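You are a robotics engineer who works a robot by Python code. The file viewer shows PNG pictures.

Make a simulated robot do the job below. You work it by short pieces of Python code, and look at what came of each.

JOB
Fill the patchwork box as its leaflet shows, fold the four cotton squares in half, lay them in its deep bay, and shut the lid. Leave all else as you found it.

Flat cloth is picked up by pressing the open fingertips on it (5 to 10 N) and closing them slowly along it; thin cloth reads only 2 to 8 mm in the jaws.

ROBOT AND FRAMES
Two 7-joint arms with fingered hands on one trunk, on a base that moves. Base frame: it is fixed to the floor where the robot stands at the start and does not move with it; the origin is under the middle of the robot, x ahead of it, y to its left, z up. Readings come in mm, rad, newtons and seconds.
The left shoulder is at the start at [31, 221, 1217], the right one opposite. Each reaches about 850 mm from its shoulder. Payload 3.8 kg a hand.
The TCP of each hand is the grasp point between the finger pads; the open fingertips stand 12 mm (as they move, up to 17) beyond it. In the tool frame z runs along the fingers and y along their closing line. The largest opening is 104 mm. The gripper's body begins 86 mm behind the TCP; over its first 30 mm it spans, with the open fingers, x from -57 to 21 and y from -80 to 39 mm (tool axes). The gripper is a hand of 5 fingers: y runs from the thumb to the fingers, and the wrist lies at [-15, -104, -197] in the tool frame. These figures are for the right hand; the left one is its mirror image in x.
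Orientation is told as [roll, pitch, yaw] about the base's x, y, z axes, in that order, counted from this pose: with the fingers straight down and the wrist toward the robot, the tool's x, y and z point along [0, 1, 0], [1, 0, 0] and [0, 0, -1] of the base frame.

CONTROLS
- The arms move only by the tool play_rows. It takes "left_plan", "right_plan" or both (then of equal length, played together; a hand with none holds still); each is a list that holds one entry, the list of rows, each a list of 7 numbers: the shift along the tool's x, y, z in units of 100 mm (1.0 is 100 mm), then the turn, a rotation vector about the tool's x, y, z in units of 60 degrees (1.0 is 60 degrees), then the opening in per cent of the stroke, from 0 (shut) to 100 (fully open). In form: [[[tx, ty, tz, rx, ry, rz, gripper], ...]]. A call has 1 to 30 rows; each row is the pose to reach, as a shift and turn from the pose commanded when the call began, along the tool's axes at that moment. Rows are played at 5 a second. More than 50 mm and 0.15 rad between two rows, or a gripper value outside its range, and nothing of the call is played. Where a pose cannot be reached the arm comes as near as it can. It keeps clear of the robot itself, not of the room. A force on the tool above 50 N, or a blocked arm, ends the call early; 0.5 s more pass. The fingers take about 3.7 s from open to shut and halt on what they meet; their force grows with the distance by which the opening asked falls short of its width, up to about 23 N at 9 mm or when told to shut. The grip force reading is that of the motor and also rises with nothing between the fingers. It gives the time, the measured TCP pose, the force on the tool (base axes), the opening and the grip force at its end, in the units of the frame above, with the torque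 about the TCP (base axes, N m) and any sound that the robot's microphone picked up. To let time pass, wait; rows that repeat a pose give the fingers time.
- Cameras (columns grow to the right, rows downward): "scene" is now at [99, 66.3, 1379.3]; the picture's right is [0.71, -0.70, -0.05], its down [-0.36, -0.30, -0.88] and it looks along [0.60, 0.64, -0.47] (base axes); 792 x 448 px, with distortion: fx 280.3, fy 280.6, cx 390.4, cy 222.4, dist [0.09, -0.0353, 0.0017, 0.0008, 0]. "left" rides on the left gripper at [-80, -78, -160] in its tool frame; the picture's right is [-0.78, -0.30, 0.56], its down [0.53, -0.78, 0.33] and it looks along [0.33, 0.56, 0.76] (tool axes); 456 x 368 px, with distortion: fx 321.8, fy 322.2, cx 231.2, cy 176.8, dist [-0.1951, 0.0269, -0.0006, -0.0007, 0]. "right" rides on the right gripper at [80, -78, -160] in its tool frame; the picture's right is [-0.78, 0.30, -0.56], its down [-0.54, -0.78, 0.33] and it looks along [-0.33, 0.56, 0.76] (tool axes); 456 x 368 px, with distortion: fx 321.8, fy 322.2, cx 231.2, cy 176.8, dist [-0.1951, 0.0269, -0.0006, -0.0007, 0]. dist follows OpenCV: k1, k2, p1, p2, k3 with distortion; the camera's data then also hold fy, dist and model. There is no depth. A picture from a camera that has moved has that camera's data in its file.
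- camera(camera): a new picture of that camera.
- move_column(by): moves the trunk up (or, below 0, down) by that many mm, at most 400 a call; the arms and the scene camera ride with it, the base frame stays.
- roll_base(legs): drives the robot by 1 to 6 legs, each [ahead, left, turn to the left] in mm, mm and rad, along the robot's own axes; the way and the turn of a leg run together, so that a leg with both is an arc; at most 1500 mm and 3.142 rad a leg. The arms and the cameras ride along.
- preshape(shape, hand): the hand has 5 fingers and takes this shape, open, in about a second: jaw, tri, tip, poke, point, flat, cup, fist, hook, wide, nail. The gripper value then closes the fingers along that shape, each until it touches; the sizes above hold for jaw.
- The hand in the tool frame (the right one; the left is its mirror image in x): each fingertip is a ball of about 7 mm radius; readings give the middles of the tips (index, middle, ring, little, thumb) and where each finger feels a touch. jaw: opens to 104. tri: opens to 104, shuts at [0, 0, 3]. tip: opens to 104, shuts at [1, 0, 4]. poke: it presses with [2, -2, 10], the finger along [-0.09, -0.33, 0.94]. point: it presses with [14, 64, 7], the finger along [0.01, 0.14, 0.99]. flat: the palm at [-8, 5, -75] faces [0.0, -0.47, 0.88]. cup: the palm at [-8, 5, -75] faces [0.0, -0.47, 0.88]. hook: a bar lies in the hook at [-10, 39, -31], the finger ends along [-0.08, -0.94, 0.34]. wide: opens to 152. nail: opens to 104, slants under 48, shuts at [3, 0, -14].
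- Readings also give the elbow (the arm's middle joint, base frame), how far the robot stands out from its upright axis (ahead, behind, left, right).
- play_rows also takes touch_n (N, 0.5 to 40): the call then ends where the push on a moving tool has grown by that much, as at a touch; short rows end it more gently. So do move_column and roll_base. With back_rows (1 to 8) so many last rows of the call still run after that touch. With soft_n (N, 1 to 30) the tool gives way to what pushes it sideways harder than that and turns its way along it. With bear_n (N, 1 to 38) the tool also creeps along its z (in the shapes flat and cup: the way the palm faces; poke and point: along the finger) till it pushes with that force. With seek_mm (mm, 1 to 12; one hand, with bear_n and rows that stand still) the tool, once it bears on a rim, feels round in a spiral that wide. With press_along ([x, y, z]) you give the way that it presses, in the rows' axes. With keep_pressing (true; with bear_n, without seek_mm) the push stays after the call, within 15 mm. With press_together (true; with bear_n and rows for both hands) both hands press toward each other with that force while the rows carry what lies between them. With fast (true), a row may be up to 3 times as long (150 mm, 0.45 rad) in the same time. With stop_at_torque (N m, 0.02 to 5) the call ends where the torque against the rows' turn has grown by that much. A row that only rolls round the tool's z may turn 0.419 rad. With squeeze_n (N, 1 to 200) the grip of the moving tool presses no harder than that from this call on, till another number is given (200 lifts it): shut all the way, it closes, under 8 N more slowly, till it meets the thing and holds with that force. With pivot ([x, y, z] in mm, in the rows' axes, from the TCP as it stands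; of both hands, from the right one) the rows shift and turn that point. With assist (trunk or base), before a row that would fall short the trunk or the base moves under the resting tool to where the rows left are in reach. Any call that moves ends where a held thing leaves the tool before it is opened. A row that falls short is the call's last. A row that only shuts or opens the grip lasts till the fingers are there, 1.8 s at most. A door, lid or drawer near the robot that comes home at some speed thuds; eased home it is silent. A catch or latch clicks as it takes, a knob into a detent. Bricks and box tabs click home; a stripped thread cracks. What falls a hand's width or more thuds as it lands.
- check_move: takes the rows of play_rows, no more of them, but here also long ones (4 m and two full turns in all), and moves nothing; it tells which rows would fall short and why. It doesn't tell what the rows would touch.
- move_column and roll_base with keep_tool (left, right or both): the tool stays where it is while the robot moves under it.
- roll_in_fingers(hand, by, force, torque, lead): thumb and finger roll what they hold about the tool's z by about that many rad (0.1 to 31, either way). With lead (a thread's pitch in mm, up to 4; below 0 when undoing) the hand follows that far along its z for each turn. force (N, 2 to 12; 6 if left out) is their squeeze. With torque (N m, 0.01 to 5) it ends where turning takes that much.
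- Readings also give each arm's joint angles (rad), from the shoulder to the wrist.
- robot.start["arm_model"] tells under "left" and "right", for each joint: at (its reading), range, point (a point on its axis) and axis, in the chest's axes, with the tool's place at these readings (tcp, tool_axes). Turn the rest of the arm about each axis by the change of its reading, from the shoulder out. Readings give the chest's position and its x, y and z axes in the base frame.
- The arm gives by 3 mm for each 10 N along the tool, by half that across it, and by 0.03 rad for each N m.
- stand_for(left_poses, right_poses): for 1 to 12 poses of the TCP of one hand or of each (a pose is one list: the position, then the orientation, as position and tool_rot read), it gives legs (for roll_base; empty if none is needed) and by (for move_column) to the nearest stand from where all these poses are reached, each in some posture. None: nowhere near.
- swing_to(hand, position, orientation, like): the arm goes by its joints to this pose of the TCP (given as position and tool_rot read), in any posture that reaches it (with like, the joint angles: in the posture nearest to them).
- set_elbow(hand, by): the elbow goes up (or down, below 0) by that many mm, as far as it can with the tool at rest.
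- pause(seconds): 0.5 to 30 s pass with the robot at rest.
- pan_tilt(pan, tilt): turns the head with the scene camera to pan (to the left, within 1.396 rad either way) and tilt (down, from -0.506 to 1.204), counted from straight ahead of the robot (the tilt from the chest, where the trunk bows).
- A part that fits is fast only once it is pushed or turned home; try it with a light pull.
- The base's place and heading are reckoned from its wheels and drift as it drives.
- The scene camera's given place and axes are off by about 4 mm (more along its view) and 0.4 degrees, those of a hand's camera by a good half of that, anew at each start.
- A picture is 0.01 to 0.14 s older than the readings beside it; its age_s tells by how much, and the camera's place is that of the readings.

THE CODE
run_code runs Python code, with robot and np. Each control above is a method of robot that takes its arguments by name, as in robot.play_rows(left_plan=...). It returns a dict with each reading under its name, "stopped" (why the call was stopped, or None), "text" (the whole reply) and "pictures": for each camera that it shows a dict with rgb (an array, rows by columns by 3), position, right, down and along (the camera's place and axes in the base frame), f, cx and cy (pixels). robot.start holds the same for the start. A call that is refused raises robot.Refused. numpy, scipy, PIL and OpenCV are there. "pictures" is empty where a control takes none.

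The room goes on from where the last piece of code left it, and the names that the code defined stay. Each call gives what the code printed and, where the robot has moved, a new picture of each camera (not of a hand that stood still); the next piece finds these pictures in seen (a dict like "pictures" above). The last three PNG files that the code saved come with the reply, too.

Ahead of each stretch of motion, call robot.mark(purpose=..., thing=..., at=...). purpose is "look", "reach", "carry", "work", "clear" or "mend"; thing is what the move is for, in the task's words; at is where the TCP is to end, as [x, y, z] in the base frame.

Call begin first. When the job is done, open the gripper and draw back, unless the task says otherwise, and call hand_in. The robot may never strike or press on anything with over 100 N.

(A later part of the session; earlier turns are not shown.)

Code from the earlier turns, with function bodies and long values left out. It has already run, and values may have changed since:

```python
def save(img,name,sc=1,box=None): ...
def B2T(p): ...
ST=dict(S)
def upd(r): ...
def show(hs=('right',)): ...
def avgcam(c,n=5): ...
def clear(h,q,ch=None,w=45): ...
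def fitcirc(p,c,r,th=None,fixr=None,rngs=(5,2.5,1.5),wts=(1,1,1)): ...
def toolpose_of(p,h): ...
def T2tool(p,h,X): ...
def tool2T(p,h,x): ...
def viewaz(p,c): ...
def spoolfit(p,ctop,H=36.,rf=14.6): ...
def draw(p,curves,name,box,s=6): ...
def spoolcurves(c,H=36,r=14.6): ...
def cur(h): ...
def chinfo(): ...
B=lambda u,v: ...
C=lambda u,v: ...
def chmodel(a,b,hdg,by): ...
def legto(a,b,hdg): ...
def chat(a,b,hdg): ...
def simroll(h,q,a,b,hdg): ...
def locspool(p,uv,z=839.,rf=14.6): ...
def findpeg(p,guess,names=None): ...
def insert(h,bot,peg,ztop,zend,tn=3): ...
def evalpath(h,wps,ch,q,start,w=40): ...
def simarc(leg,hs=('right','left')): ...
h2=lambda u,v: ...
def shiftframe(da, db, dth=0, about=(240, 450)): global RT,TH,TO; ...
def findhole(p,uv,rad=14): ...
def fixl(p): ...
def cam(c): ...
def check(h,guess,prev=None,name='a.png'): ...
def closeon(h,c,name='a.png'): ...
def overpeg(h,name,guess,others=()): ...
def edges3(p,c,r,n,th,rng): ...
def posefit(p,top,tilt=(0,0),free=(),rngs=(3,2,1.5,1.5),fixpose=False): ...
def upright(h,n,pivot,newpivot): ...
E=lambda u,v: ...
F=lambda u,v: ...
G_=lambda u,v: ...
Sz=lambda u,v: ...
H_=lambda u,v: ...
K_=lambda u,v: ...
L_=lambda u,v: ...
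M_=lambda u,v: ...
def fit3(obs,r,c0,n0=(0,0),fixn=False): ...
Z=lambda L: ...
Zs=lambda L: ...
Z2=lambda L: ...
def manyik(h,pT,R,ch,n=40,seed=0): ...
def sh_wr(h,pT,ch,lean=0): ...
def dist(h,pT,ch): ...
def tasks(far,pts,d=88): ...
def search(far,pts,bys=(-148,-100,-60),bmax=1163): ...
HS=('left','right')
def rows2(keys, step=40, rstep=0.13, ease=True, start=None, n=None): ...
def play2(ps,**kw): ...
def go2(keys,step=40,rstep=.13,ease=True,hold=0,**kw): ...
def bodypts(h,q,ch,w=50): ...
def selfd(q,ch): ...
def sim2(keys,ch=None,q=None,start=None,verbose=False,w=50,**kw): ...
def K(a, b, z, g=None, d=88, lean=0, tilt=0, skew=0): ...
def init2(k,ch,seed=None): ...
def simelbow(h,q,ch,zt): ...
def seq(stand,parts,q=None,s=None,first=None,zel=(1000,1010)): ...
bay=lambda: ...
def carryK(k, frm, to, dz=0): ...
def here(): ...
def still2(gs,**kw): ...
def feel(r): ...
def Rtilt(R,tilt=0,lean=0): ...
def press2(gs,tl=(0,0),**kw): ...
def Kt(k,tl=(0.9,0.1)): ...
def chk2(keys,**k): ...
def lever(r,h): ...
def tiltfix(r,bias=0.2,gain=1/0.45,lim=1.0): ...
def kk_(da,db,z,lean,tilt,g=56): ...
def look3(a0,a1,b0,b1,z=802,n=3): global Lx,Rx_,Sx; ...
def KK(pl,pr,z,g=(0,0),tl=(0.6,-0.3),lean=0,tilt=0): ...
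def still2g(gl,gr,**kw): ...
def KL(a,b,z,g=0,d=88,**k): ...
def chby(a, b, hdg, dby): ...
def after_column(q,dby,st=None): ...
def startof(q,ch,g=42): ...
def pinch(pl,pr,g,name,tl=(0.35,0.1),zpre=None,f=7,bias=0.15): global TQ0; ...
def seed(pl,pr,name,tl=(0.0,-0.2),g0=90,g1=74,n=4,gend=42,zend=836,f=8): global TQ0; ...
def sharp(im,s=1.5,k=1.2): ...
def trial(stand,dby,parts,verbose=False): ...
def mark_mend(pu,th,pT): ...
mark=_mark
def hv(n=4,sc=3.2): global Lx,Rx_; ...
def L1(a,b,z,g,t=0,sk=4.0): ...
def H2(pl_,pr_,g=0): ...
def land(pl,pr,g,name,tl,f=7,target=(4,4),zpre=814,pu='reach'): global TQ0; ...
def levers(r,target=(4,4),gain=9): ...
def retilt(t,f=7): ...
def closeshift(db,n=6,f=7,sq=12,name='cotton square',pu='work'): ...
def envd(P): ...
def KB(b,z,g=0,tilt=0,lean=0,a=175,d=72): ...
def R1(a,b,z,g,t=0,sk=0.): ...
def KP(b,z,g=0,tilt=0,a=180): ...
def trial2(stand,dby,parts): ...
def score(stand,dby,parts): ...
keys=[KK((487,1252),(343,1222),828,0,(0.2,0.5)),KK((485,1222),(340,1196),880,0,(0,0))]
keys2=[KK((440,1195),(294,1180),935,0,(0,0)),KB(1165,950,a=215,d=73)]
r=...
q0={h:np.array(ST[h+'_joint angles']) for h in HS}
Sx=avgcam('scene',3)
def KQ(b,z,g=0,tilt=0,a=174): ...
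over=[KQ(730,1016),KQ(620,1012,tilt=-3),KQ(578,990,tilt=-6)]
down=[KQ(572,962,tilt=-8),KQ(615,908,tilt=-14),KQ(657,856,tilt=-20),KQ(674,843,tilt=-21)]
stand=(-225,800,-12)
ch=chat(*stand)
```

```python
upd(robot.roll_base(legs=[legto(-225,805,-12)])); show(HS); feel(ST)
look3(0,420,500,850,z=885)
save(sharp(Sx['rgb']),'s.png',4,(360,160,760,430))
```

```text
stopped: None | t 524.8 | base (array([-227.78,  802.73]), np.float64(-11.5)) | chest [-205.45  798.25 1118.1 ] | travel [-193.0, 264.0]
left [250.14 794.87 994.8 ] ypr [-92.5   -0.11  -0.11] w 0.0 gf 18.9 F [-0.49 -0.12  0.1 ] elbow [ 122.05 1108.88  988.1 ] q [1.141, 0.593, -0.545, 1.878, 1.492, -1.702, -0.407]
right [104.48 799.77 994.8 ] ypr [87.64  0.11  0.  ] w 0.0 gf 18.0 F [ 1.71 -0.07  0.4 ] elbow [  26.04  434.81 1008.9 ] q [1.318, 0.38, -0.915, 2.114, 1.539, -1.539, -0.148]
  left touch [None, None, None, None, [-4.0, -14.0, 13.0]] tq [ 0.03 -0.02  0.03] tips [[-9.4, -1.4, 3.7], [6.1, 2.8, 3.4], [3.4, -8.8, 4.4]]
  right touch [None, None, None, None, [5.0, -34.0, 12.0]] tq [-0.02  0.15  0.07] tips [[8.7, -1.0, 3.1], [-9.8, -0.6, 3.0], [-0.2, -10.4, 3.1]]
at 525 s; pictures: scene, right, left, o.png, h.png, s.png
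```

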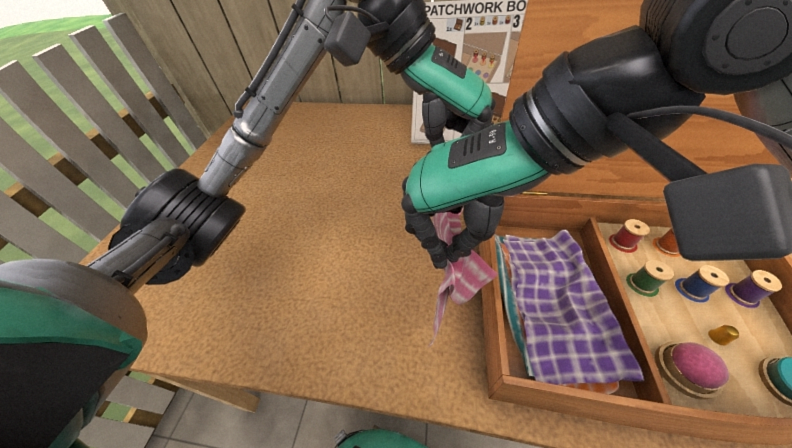

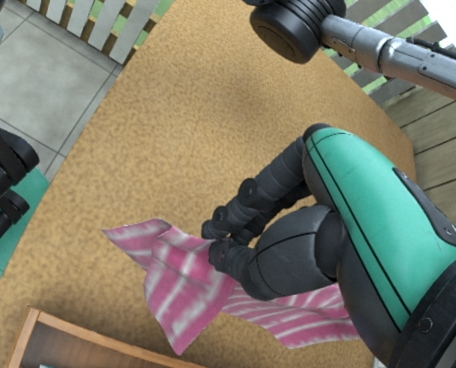

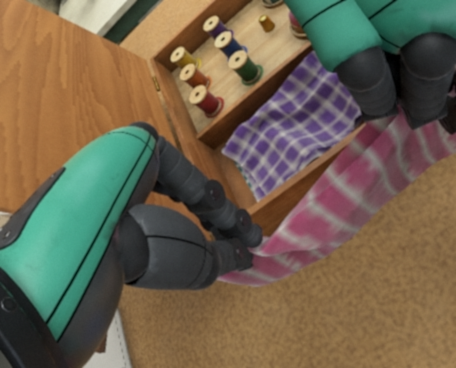

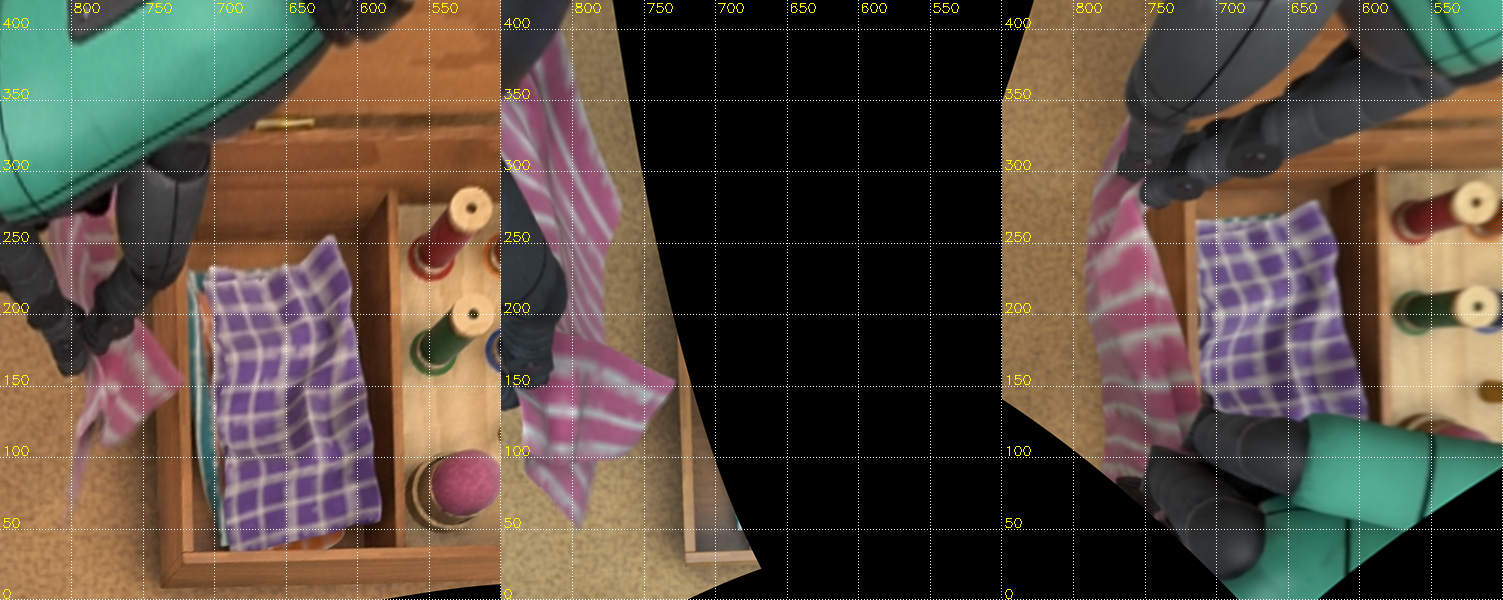

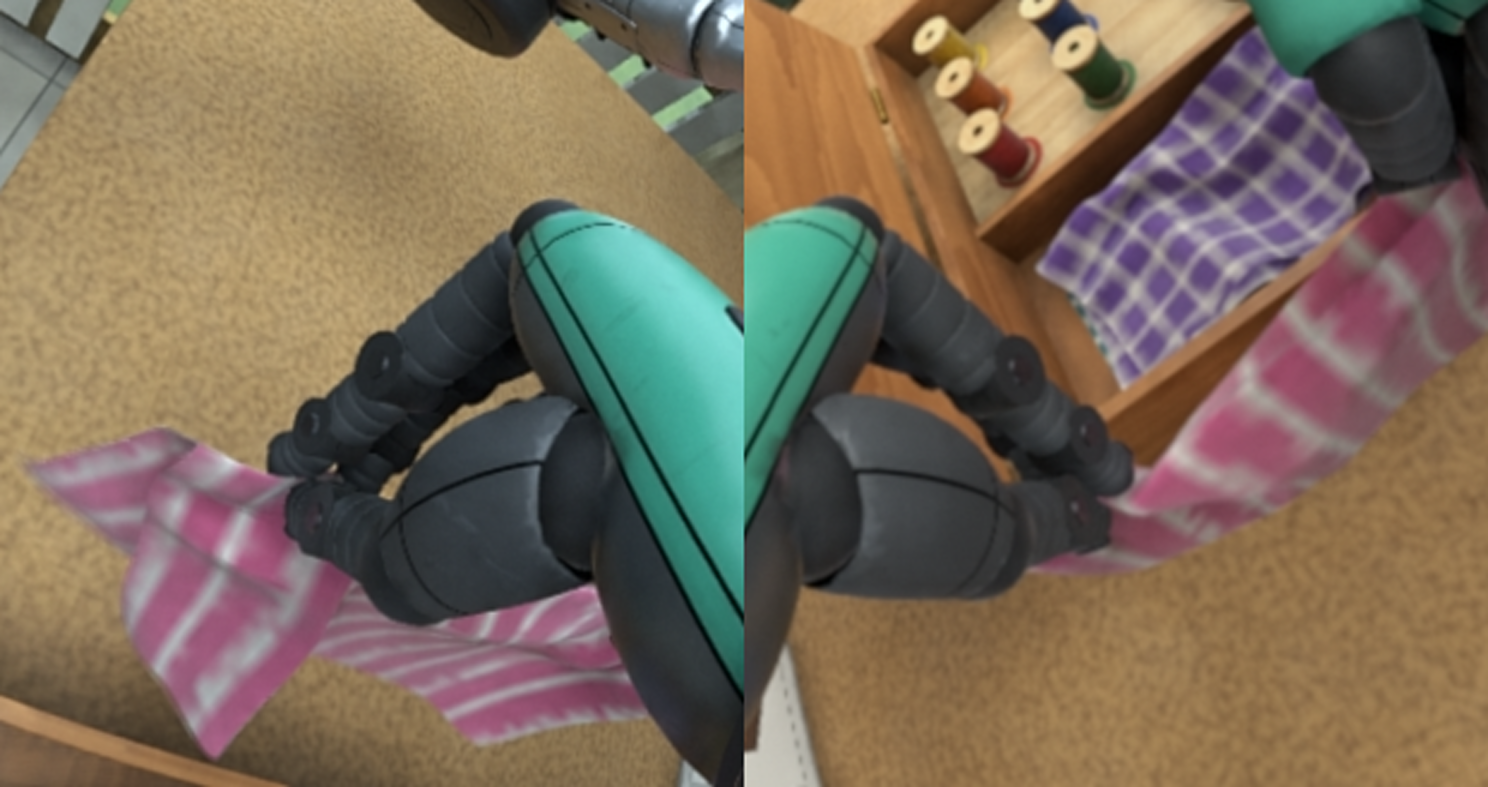

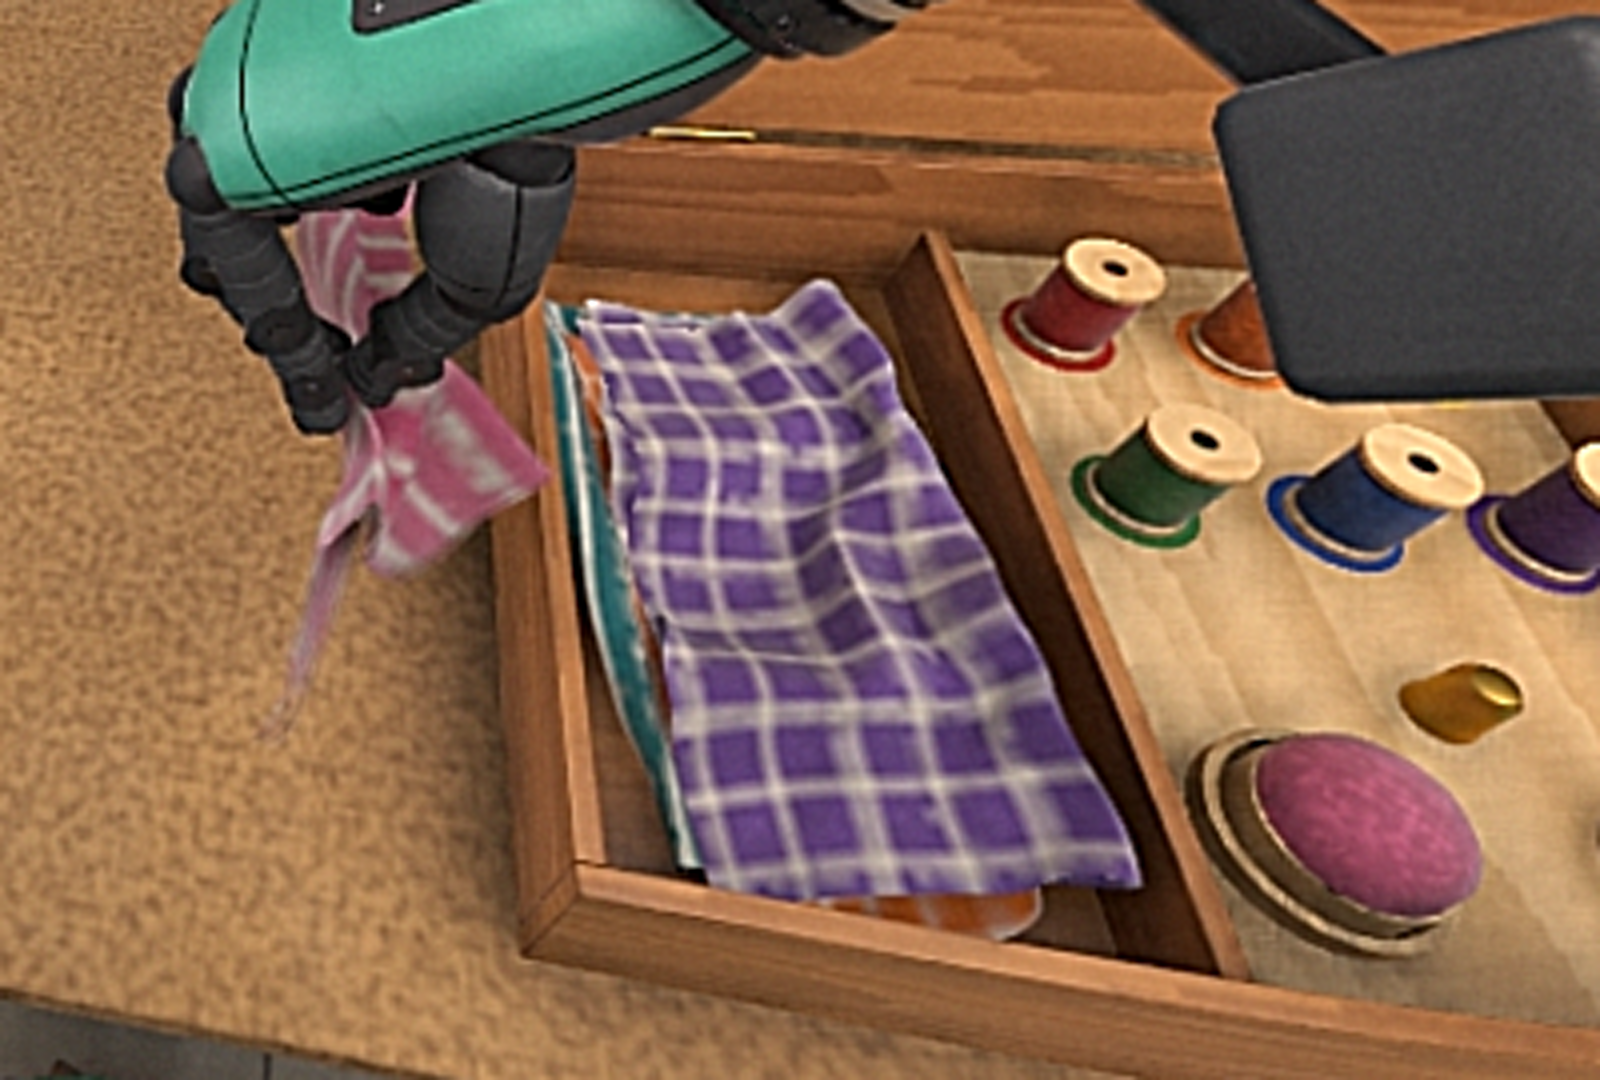

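```python
def KQ(b,z,g=0,tilt=0,a=176): return KB(b,z,g,tilt,a=a,d=71)
over=[KQ(745,1018),KQ(625,1014,tilt=-3),KQ(580,992,tilt=-6)]
down=[KQ(573,962,tilt=-8),KQ(615,908,tilt=-14),KQ(656,856,tilt=-20),KQ(672,843,tilt=-22)]
q,s=sim2(over,w=5); sim2(down,None,q,s,w=5)
mark('carry','pink cotton square',[176,672,843])
r=go2(over,step=28); show(HS); feel(r); hv()
Sx=avgcam('scene',3); save(sharp(Sx['rgb']),'s.png',4,(460,140,790,430))
```

```text
left {'e': 0, 'arm': (65, 'lid'), 'hand': (51, 'lid', 14), 'q4': [1.34, 1.86], 'q6': 1.71, 'dq': 0.13, 'el': [153.0, 933.0, 1044.0]} [1.46, 0.02, -0.9, 1.34, 1.21, -1.59, -0.25]
   right {'e': 0, 'arm': (57, 'box'), 'hand': (111, 'tray', 2), 'q4': [2.11, 2.16], 'q6': 1.66, 'dq': 0.14, 'el': [-122.0, 316.0, 1003.0]} [0.94, 0.97, -0.41, 2.11, 1.98, -1.63, -0.75]
   self [67 34 77] rows 7
   left {'e': 0, 'arm': (40, 'lid'), 'hand': (21, 'box', 10), 'q4': [1.31, 1.49], 'q6': 1.61, 'dq': 0.07, 'el': [142.0, 991.0, 986.0]} [1.26, 0.22, -1.08, 1.49, 1.11, -1.61, -0.29]
   right {'e': 0, 'arm': (41, 'tray'), 'hand': (12, 'box', 6), 'q4': [2.1, 2.14], 'q6': 1.6, 'dq': 0.13, 'el': [-167.0, 352.0, 925.0]} [0.5, 0.84, -0.53, 2.1, 1.79, -1.25, -1.05]
   self [ 67  32 118] rows 6
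stopped: None | t 527.8 | base (array([-227.7 ,  802.91]), np.float64(-11.5)) | chest [-206.21  796.73 1118.  ] | travel [-193.0, 264.0]
left [245.84 578.44 991.1 ] ypr [-90.09   6.02   0.  ] w 0.0 gf 17.9 F [-0.3 -0.2 -0.2] elbow [ 155.66  936.98 1051.2 ] q [1.489, 0.044, -0.942, 1.34, 1.262, -1.552, -0.243]
right [104.74 578.48 991.7 ] ypr [89.82 -6.07  0.  ] w 0.0 gf 17.5 F [ 1.33 -0.45  0.7 ] elbow [-122.06  316.25  999.  ] q [0.927, 0.958, -0.394, 2.112, 1.969, -1.644, -0.742]
  left touch [] tq [ 0.02 -0.04  0.03] tips [[-9.4, -1.4, 3.7], [9.0, 4.6, 4.1], [3.9, -8.9, 4.3]]
  right touch [] tq [-0.03  0.16  0.07] tips [[8.7, -1.0, 3.1], [-9.8, -0.6, 3.0], [-0.2, -10.4, 3.1]]
at 529 s; pictures: scene, right, left, h.png, s.png
```

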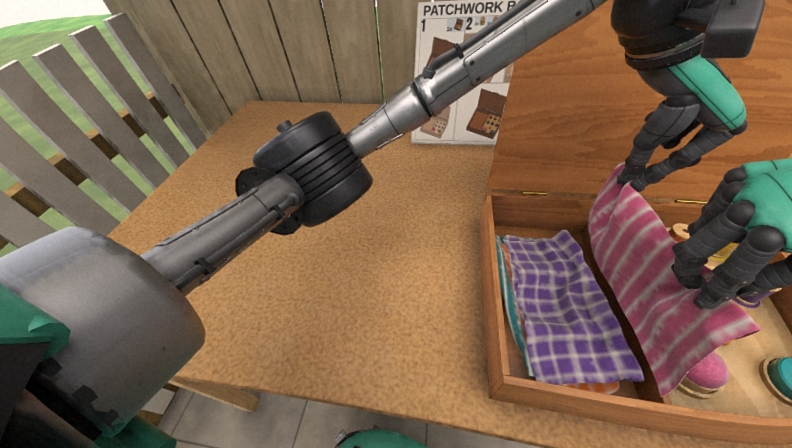

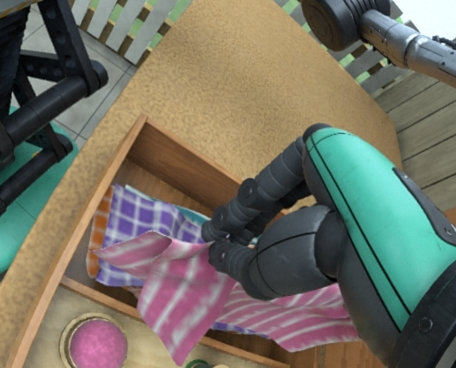

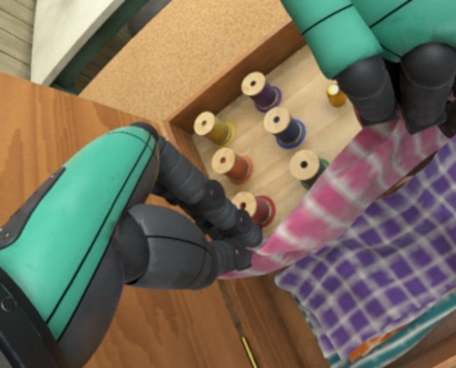

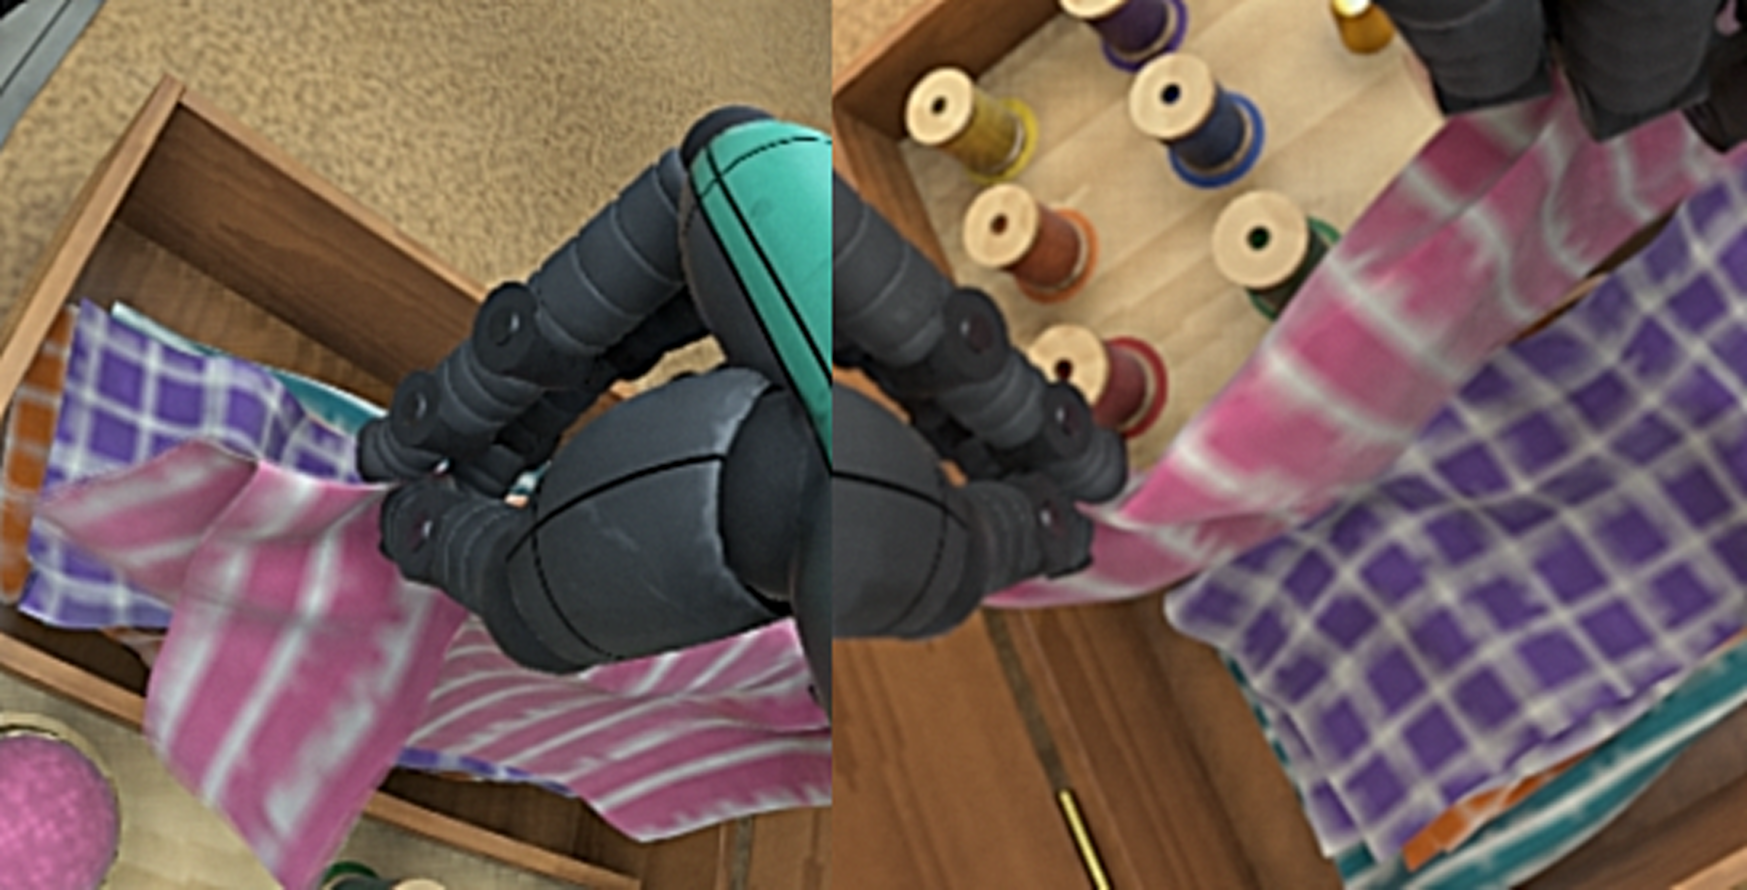

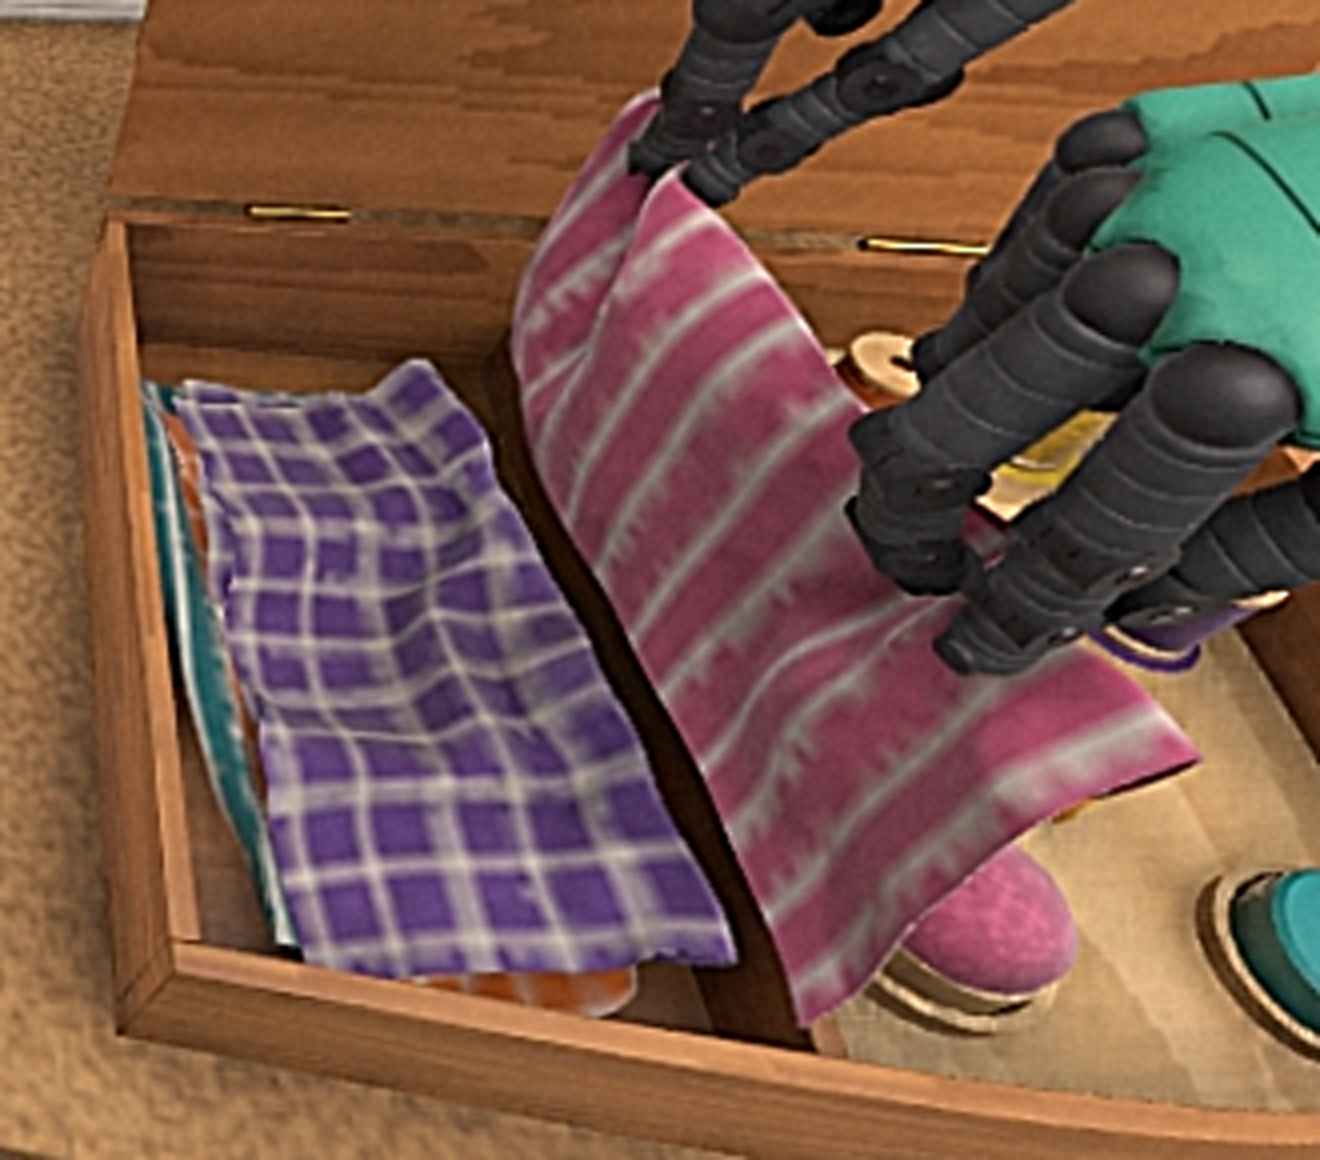

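```python
show(HS)
import inspect
p=avgcam('scene',3)
save(p['rgb'],'s.png',2)
hv()
```

```text
stopped: None | t 527.8 | base (array([-227.7 ,  802.91]), np.float64(-11.5)) | chest [-206.21  796.73 1118.  ] | travel [-193.0, 264.0]
left [245.84 578.44 991.1 ] ypr [-90.09   6.02   0.  ] w 0.0 gf 17.9 F [-0.3 -0.2 -0.2] elbow [ 155.66  936.98 1051.2 ] q [1.489, 0.044, -0.942, 1.34, 1.262, -1.552, -0.243]
right [104.74 578.48 991.7 ] ypr [89.82 -6.07  0.  ] w 0.0 gf 17.5 F [ 1.33 -0.45  0.7 ] elbow [-122.06  316.25  999.  ] q [0.927, 0.958, -0.394, 2.112, 1.969, -1.644, -0.742]
at 533 s; pictures: s.png, h.png
```

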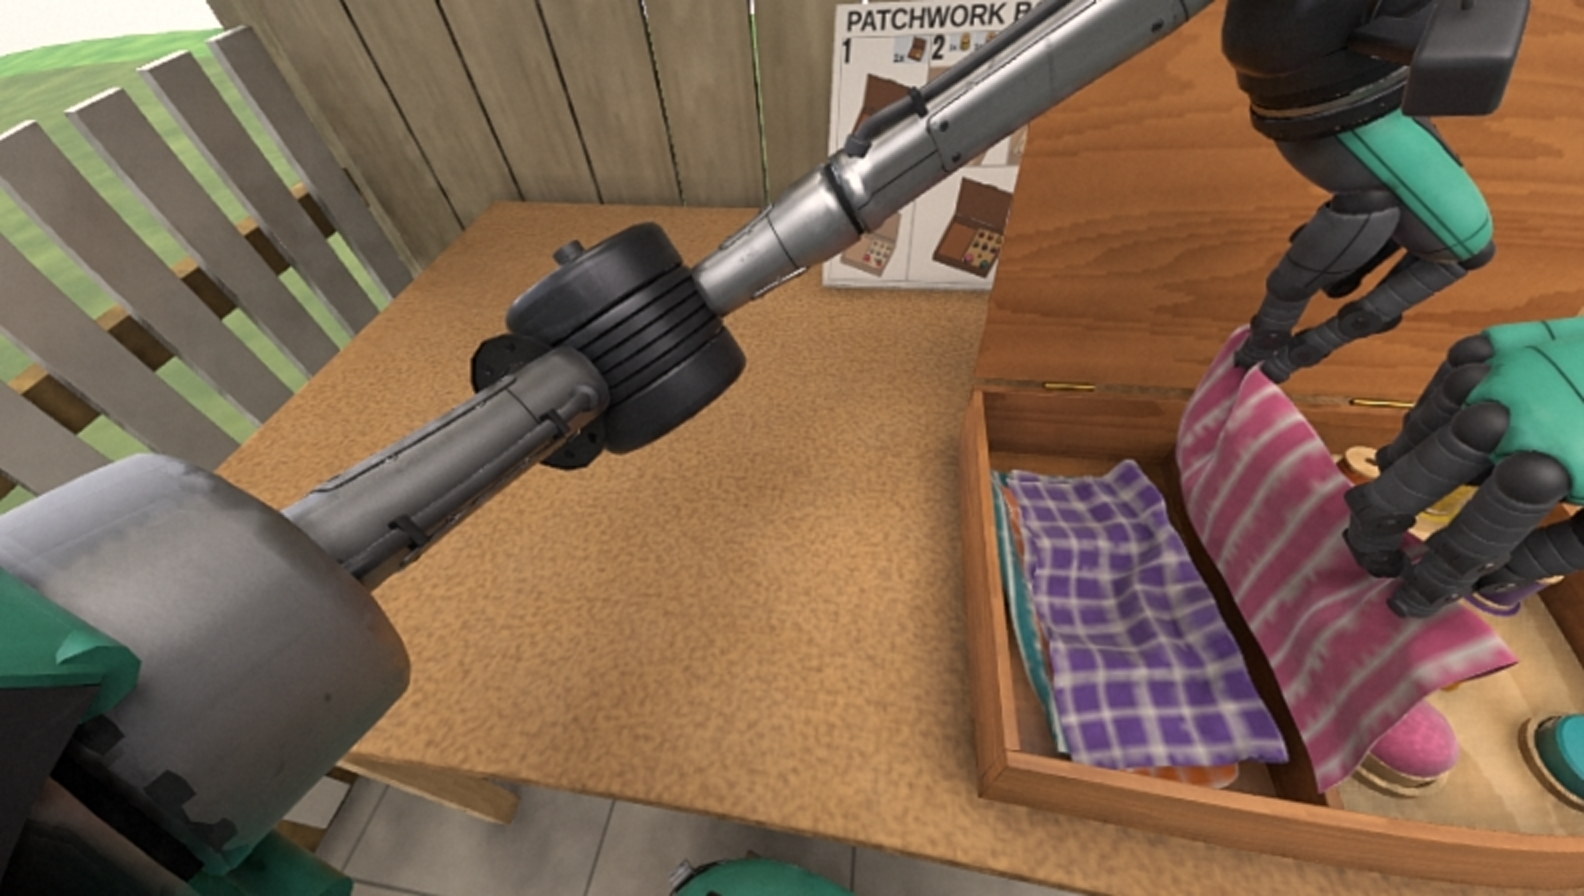

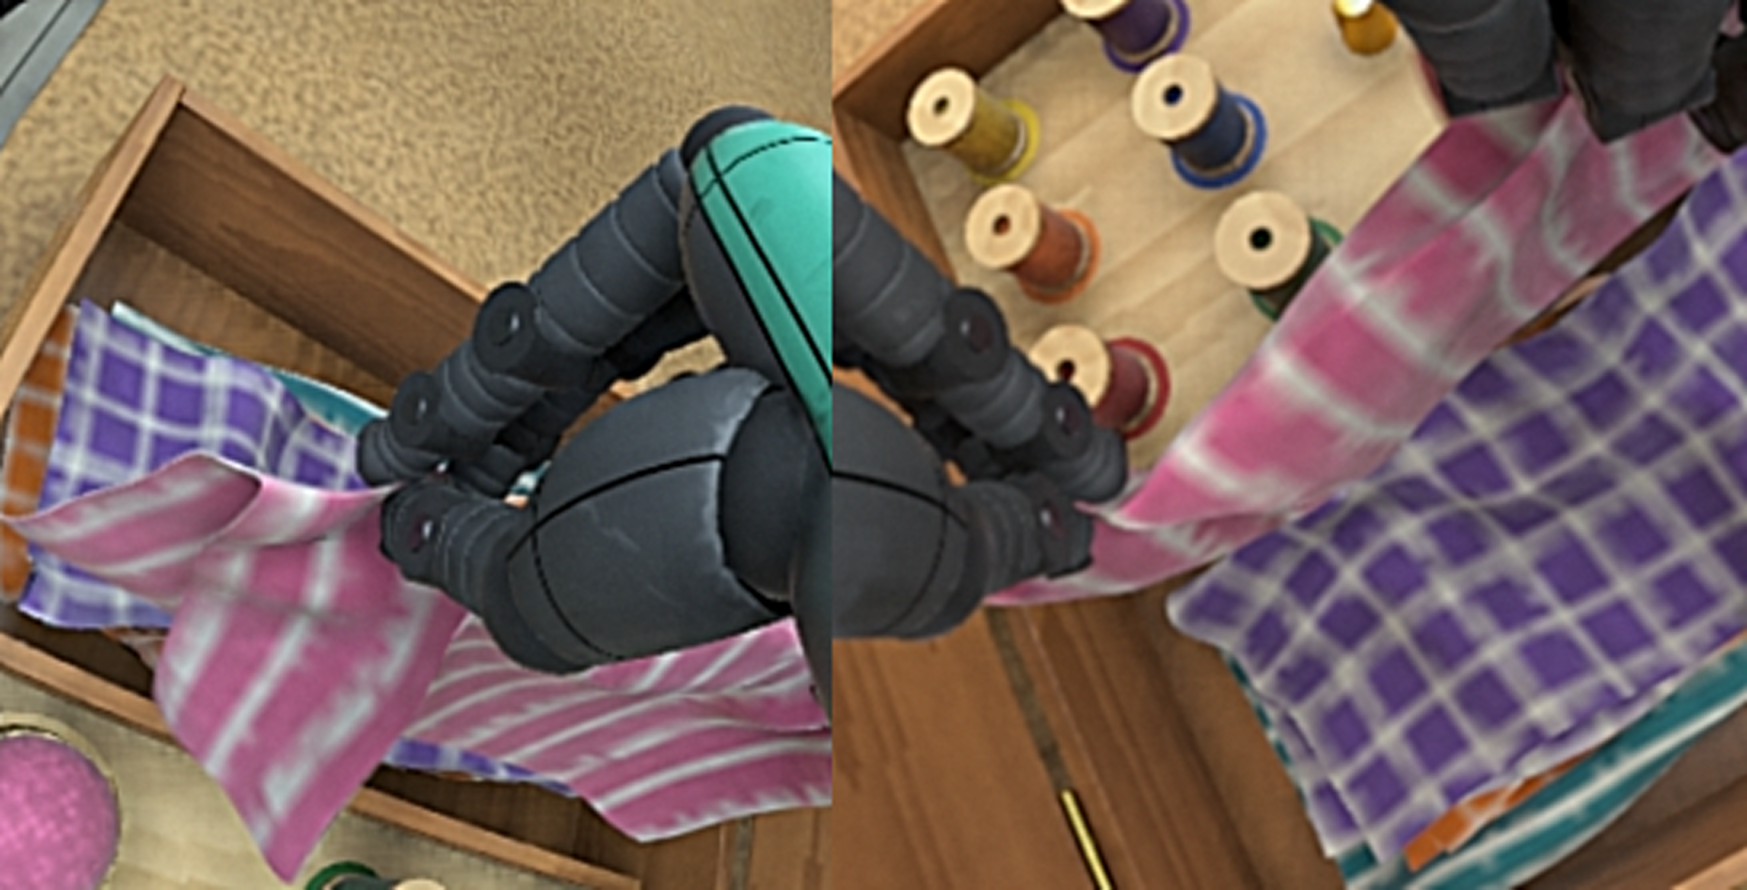

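```python
down=[KQ(573,962,tilt=-8),KQ(615,908,tilt=-14),KQ(656,856,tilt=-20),KQ(672,843,tilt=-22)]
sim2(down,step=18)
mark('carry','pink cotton square',[176,672,843])
r=go2(down,step=18)
show(HS)
p=avgcam('scene',3)
save(p['rgb'],'s.png',2)
hv()
```

```text
left {'e': 0, 'arm': (40, 'lid'), 'hand': (5, 'box', 2), 'q4': [1.31, 1.49], 'q6': 1.58, 'dq': 0.03, 'el': [146.0, 995.0, 995.0]} [1.3, 0.24, -1.13, 1.49, 1.16, -1.58, -0.28]
   right {'e': 0, 'arm': (41, 'box'), 'hand': (-5, 'box', 3), 'q4': [2.1, 2.14], 'q6': 1.63, 'dq': 0.07, 'el': [-167.0, 354.0, 920.0]} [0.49, 0.83, -0.52, 2.1, 1.78, -1.27, -1.04]
   self [ 67  35 117] rows 12
stopped: None | t 536.0 | base (array([-227.7 ,  802.91]), np.float64(-11.5)) | chest [-206.35  796.9  1118.8 ] | travel [-193.0, 264.0]
left [247.8  672.13 843.4 ] ypr [-89.98  21.89   0.  ] w 0.0 gf 17.9 F [-1.68 -1.14 -0.2 ] elbow [145.82 995.69 996.1 ] q [1.299, 0.244, -1.127, 1.487, 1.162, -1.573, -0.279]
right [104.33 672.73 843.1 ] ypr [ 90.22 -21.89   0.11] w 0.0 gf 17.8 F [ 1.41 -0.27  0.4 ] elbow [-166.12  353.2   922.1 ] q [0.499, 0.829, -0.525, 2.096, 1.782, -1.265, -1.045]
at 537 s; pictures: scene, right, left, s.png, h.png
```

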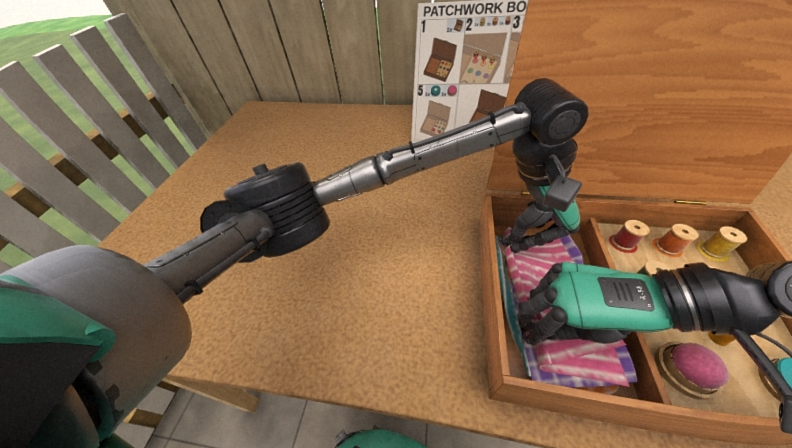

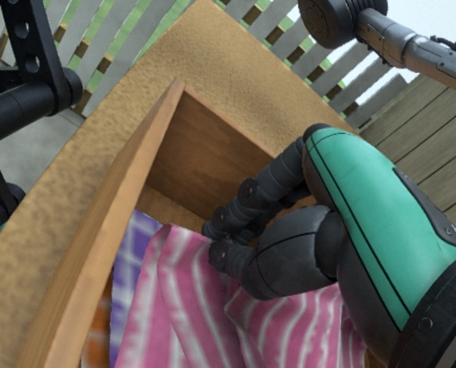

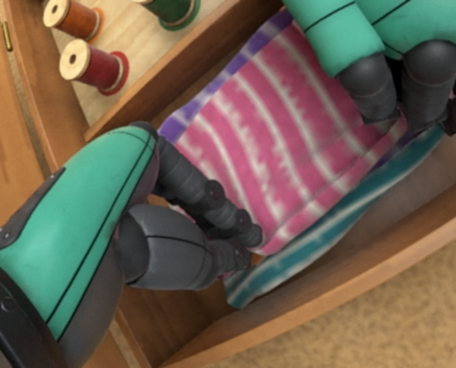

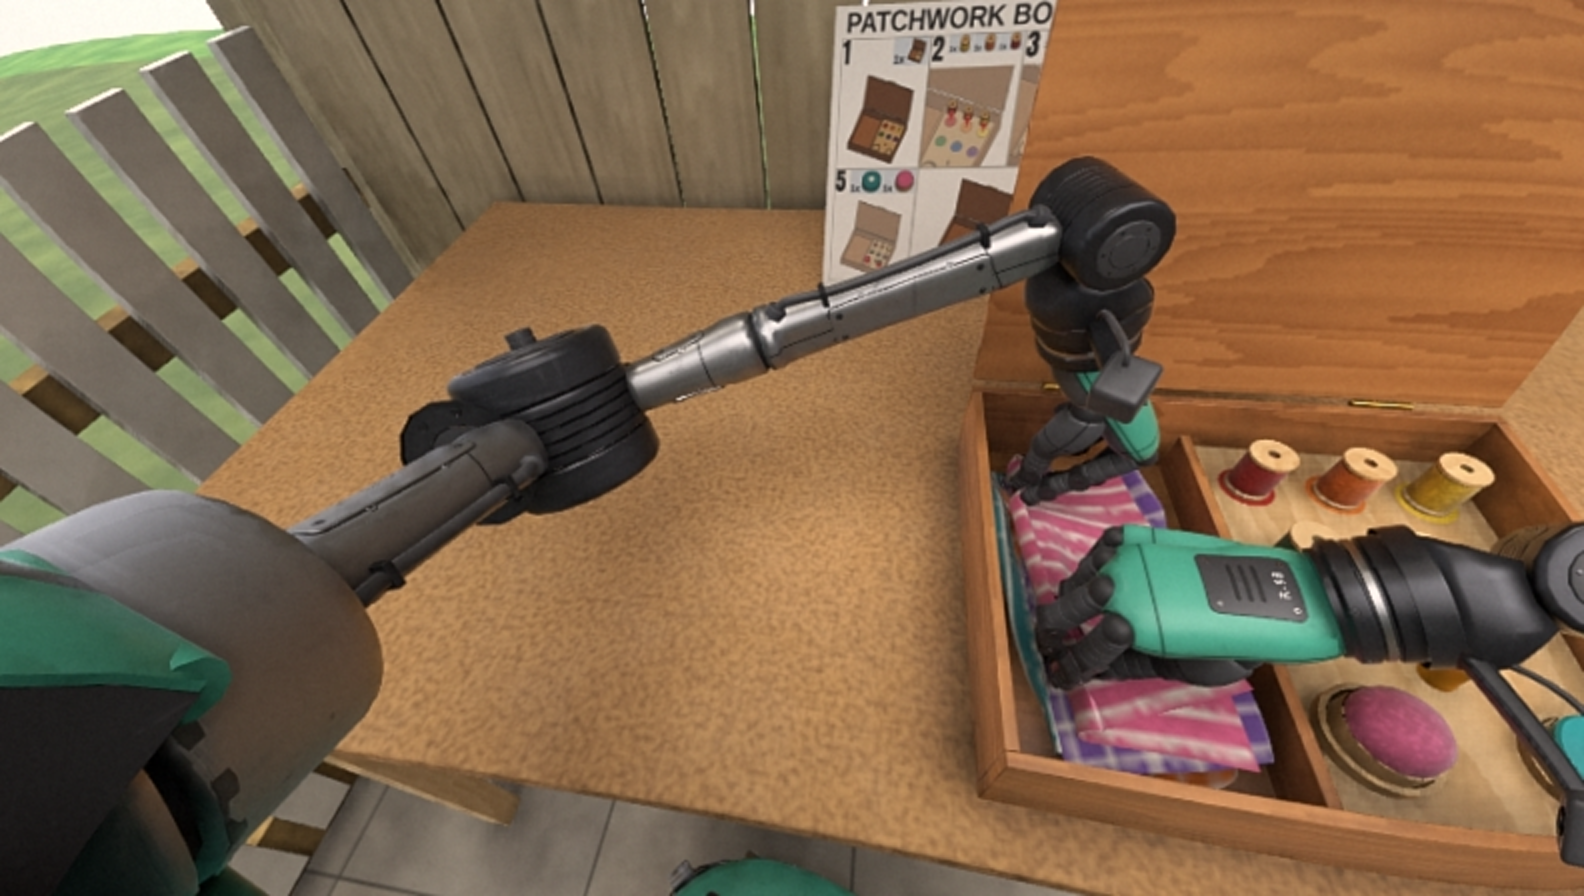

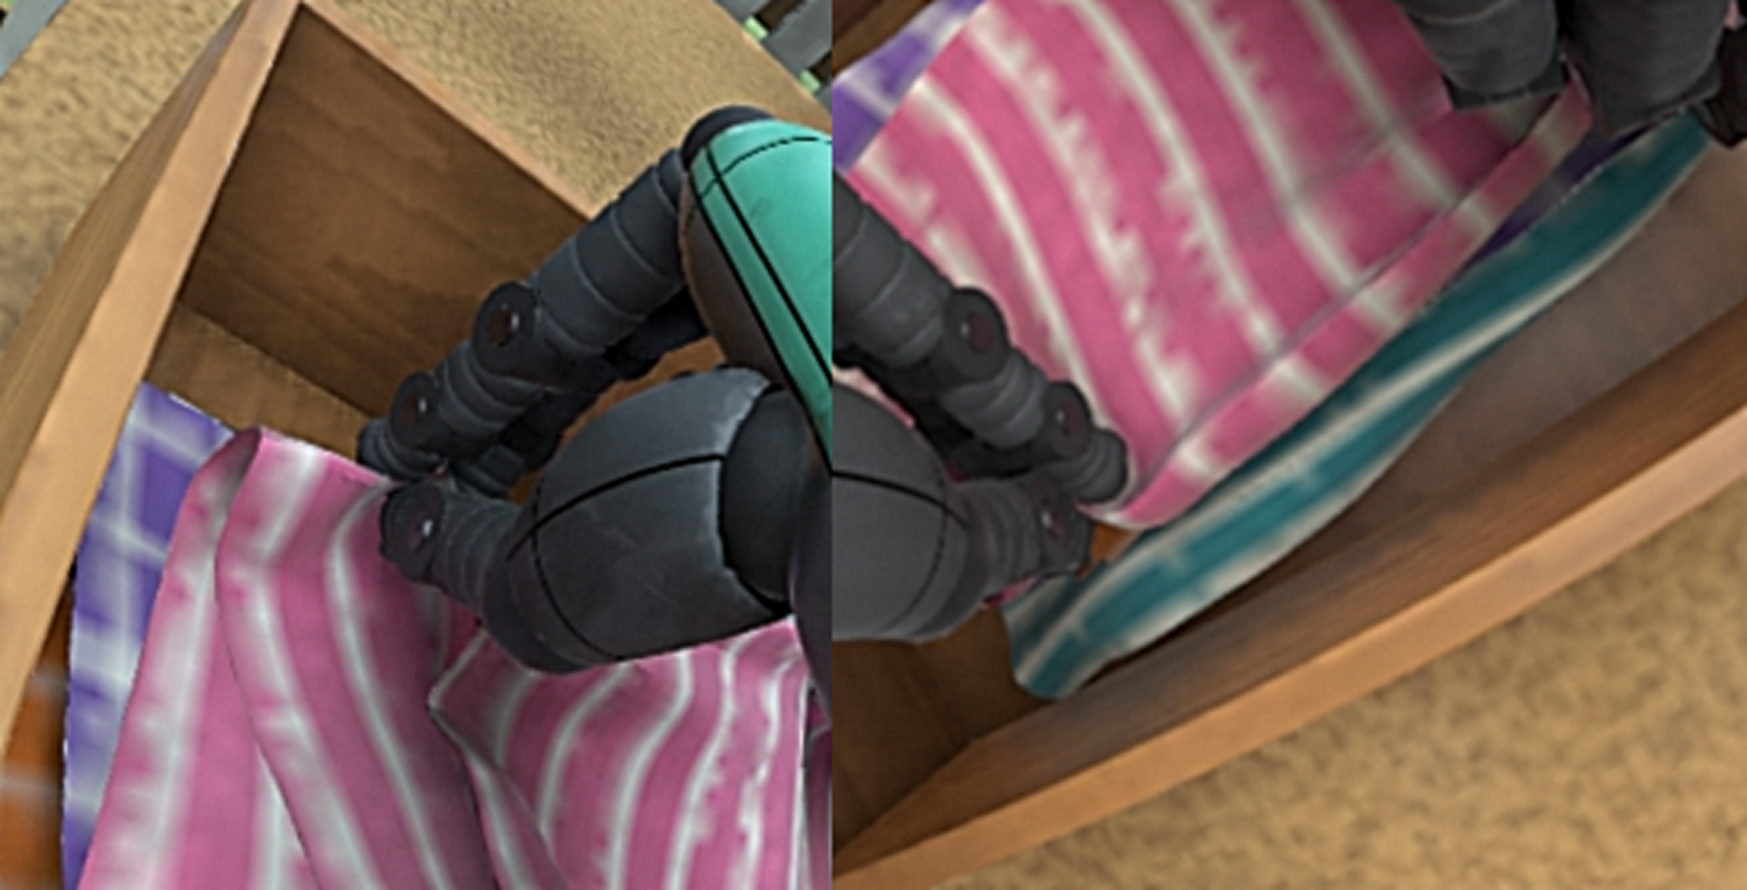

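```python
up=[KQ(667,862,20,tilt=-20),KQ(668,920,28,tilt=-10),KQ(668,950,28,tilt=-6)]
sim2(up,step=25,w=25)
mark('clear','pink cotton square',[176,668,950])
r=still2([20])
r=go2(up,step=25)
show(HS)
p=avgcam('scene',3)
save(sharp(p['rgb'][150:448,440:792]),'s.png',4)
hv()
```

```text
left {'e': 0, 'arm': (41, 'lid'), 'hand': (20, 'box', 2), 'q4': [1.49, 1.66], 'q6': 1.58, 'dq': 0.05, 'el': [151.0, 1025.0, 1011.0]} [1.33, 0.34, -0.91, 1.66, 1.31, -1.55, -0.26]
   right {'e': 0, 'arm': (50, 'box'), 'hand': (10, 'box', 4), 'q4': [2.11, 2.2], 'q6': 1.53, 'dq': 0.11, 'el': [-87.0, 350.0, 967.0]} [0.93, 0.77, -0.59, 2.2, 1.73, -1.53, -0.59]
   self [ 67  56 112] rows 6
stopped: None | t 540.3 | base (array([-227.7 ,  802.91]), np.float64(-11.5)) | chest [-206.3   796.76 1118.8 ] | travel [-193.0, 264.0]
left [247.18 667.61 950.4 ] ypr [-89.98   6.42  -0.11] w 30.1 gf 0.1 F [-0.34 -0.29 -0.1 ] elbow [ 151.65 1022.23 1010.1 ] q [1.323, 0.326, -0.908, 1.649, 1.3, -1.56, -0.257]
right [104.61 667.51 949.6 ] ypr [89.99 -6.3  -0.11] w 27.6 gf 0.1 F [ 0.95 -0.08  0.6 ] elbow [-88.26 349.81 966.2 ] q [0.922, 0.775, -0.581, 2.206, 1.73, -1.527, -0.593]
at 540 s; pictures: scene, right, left, s.png, h.png
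```

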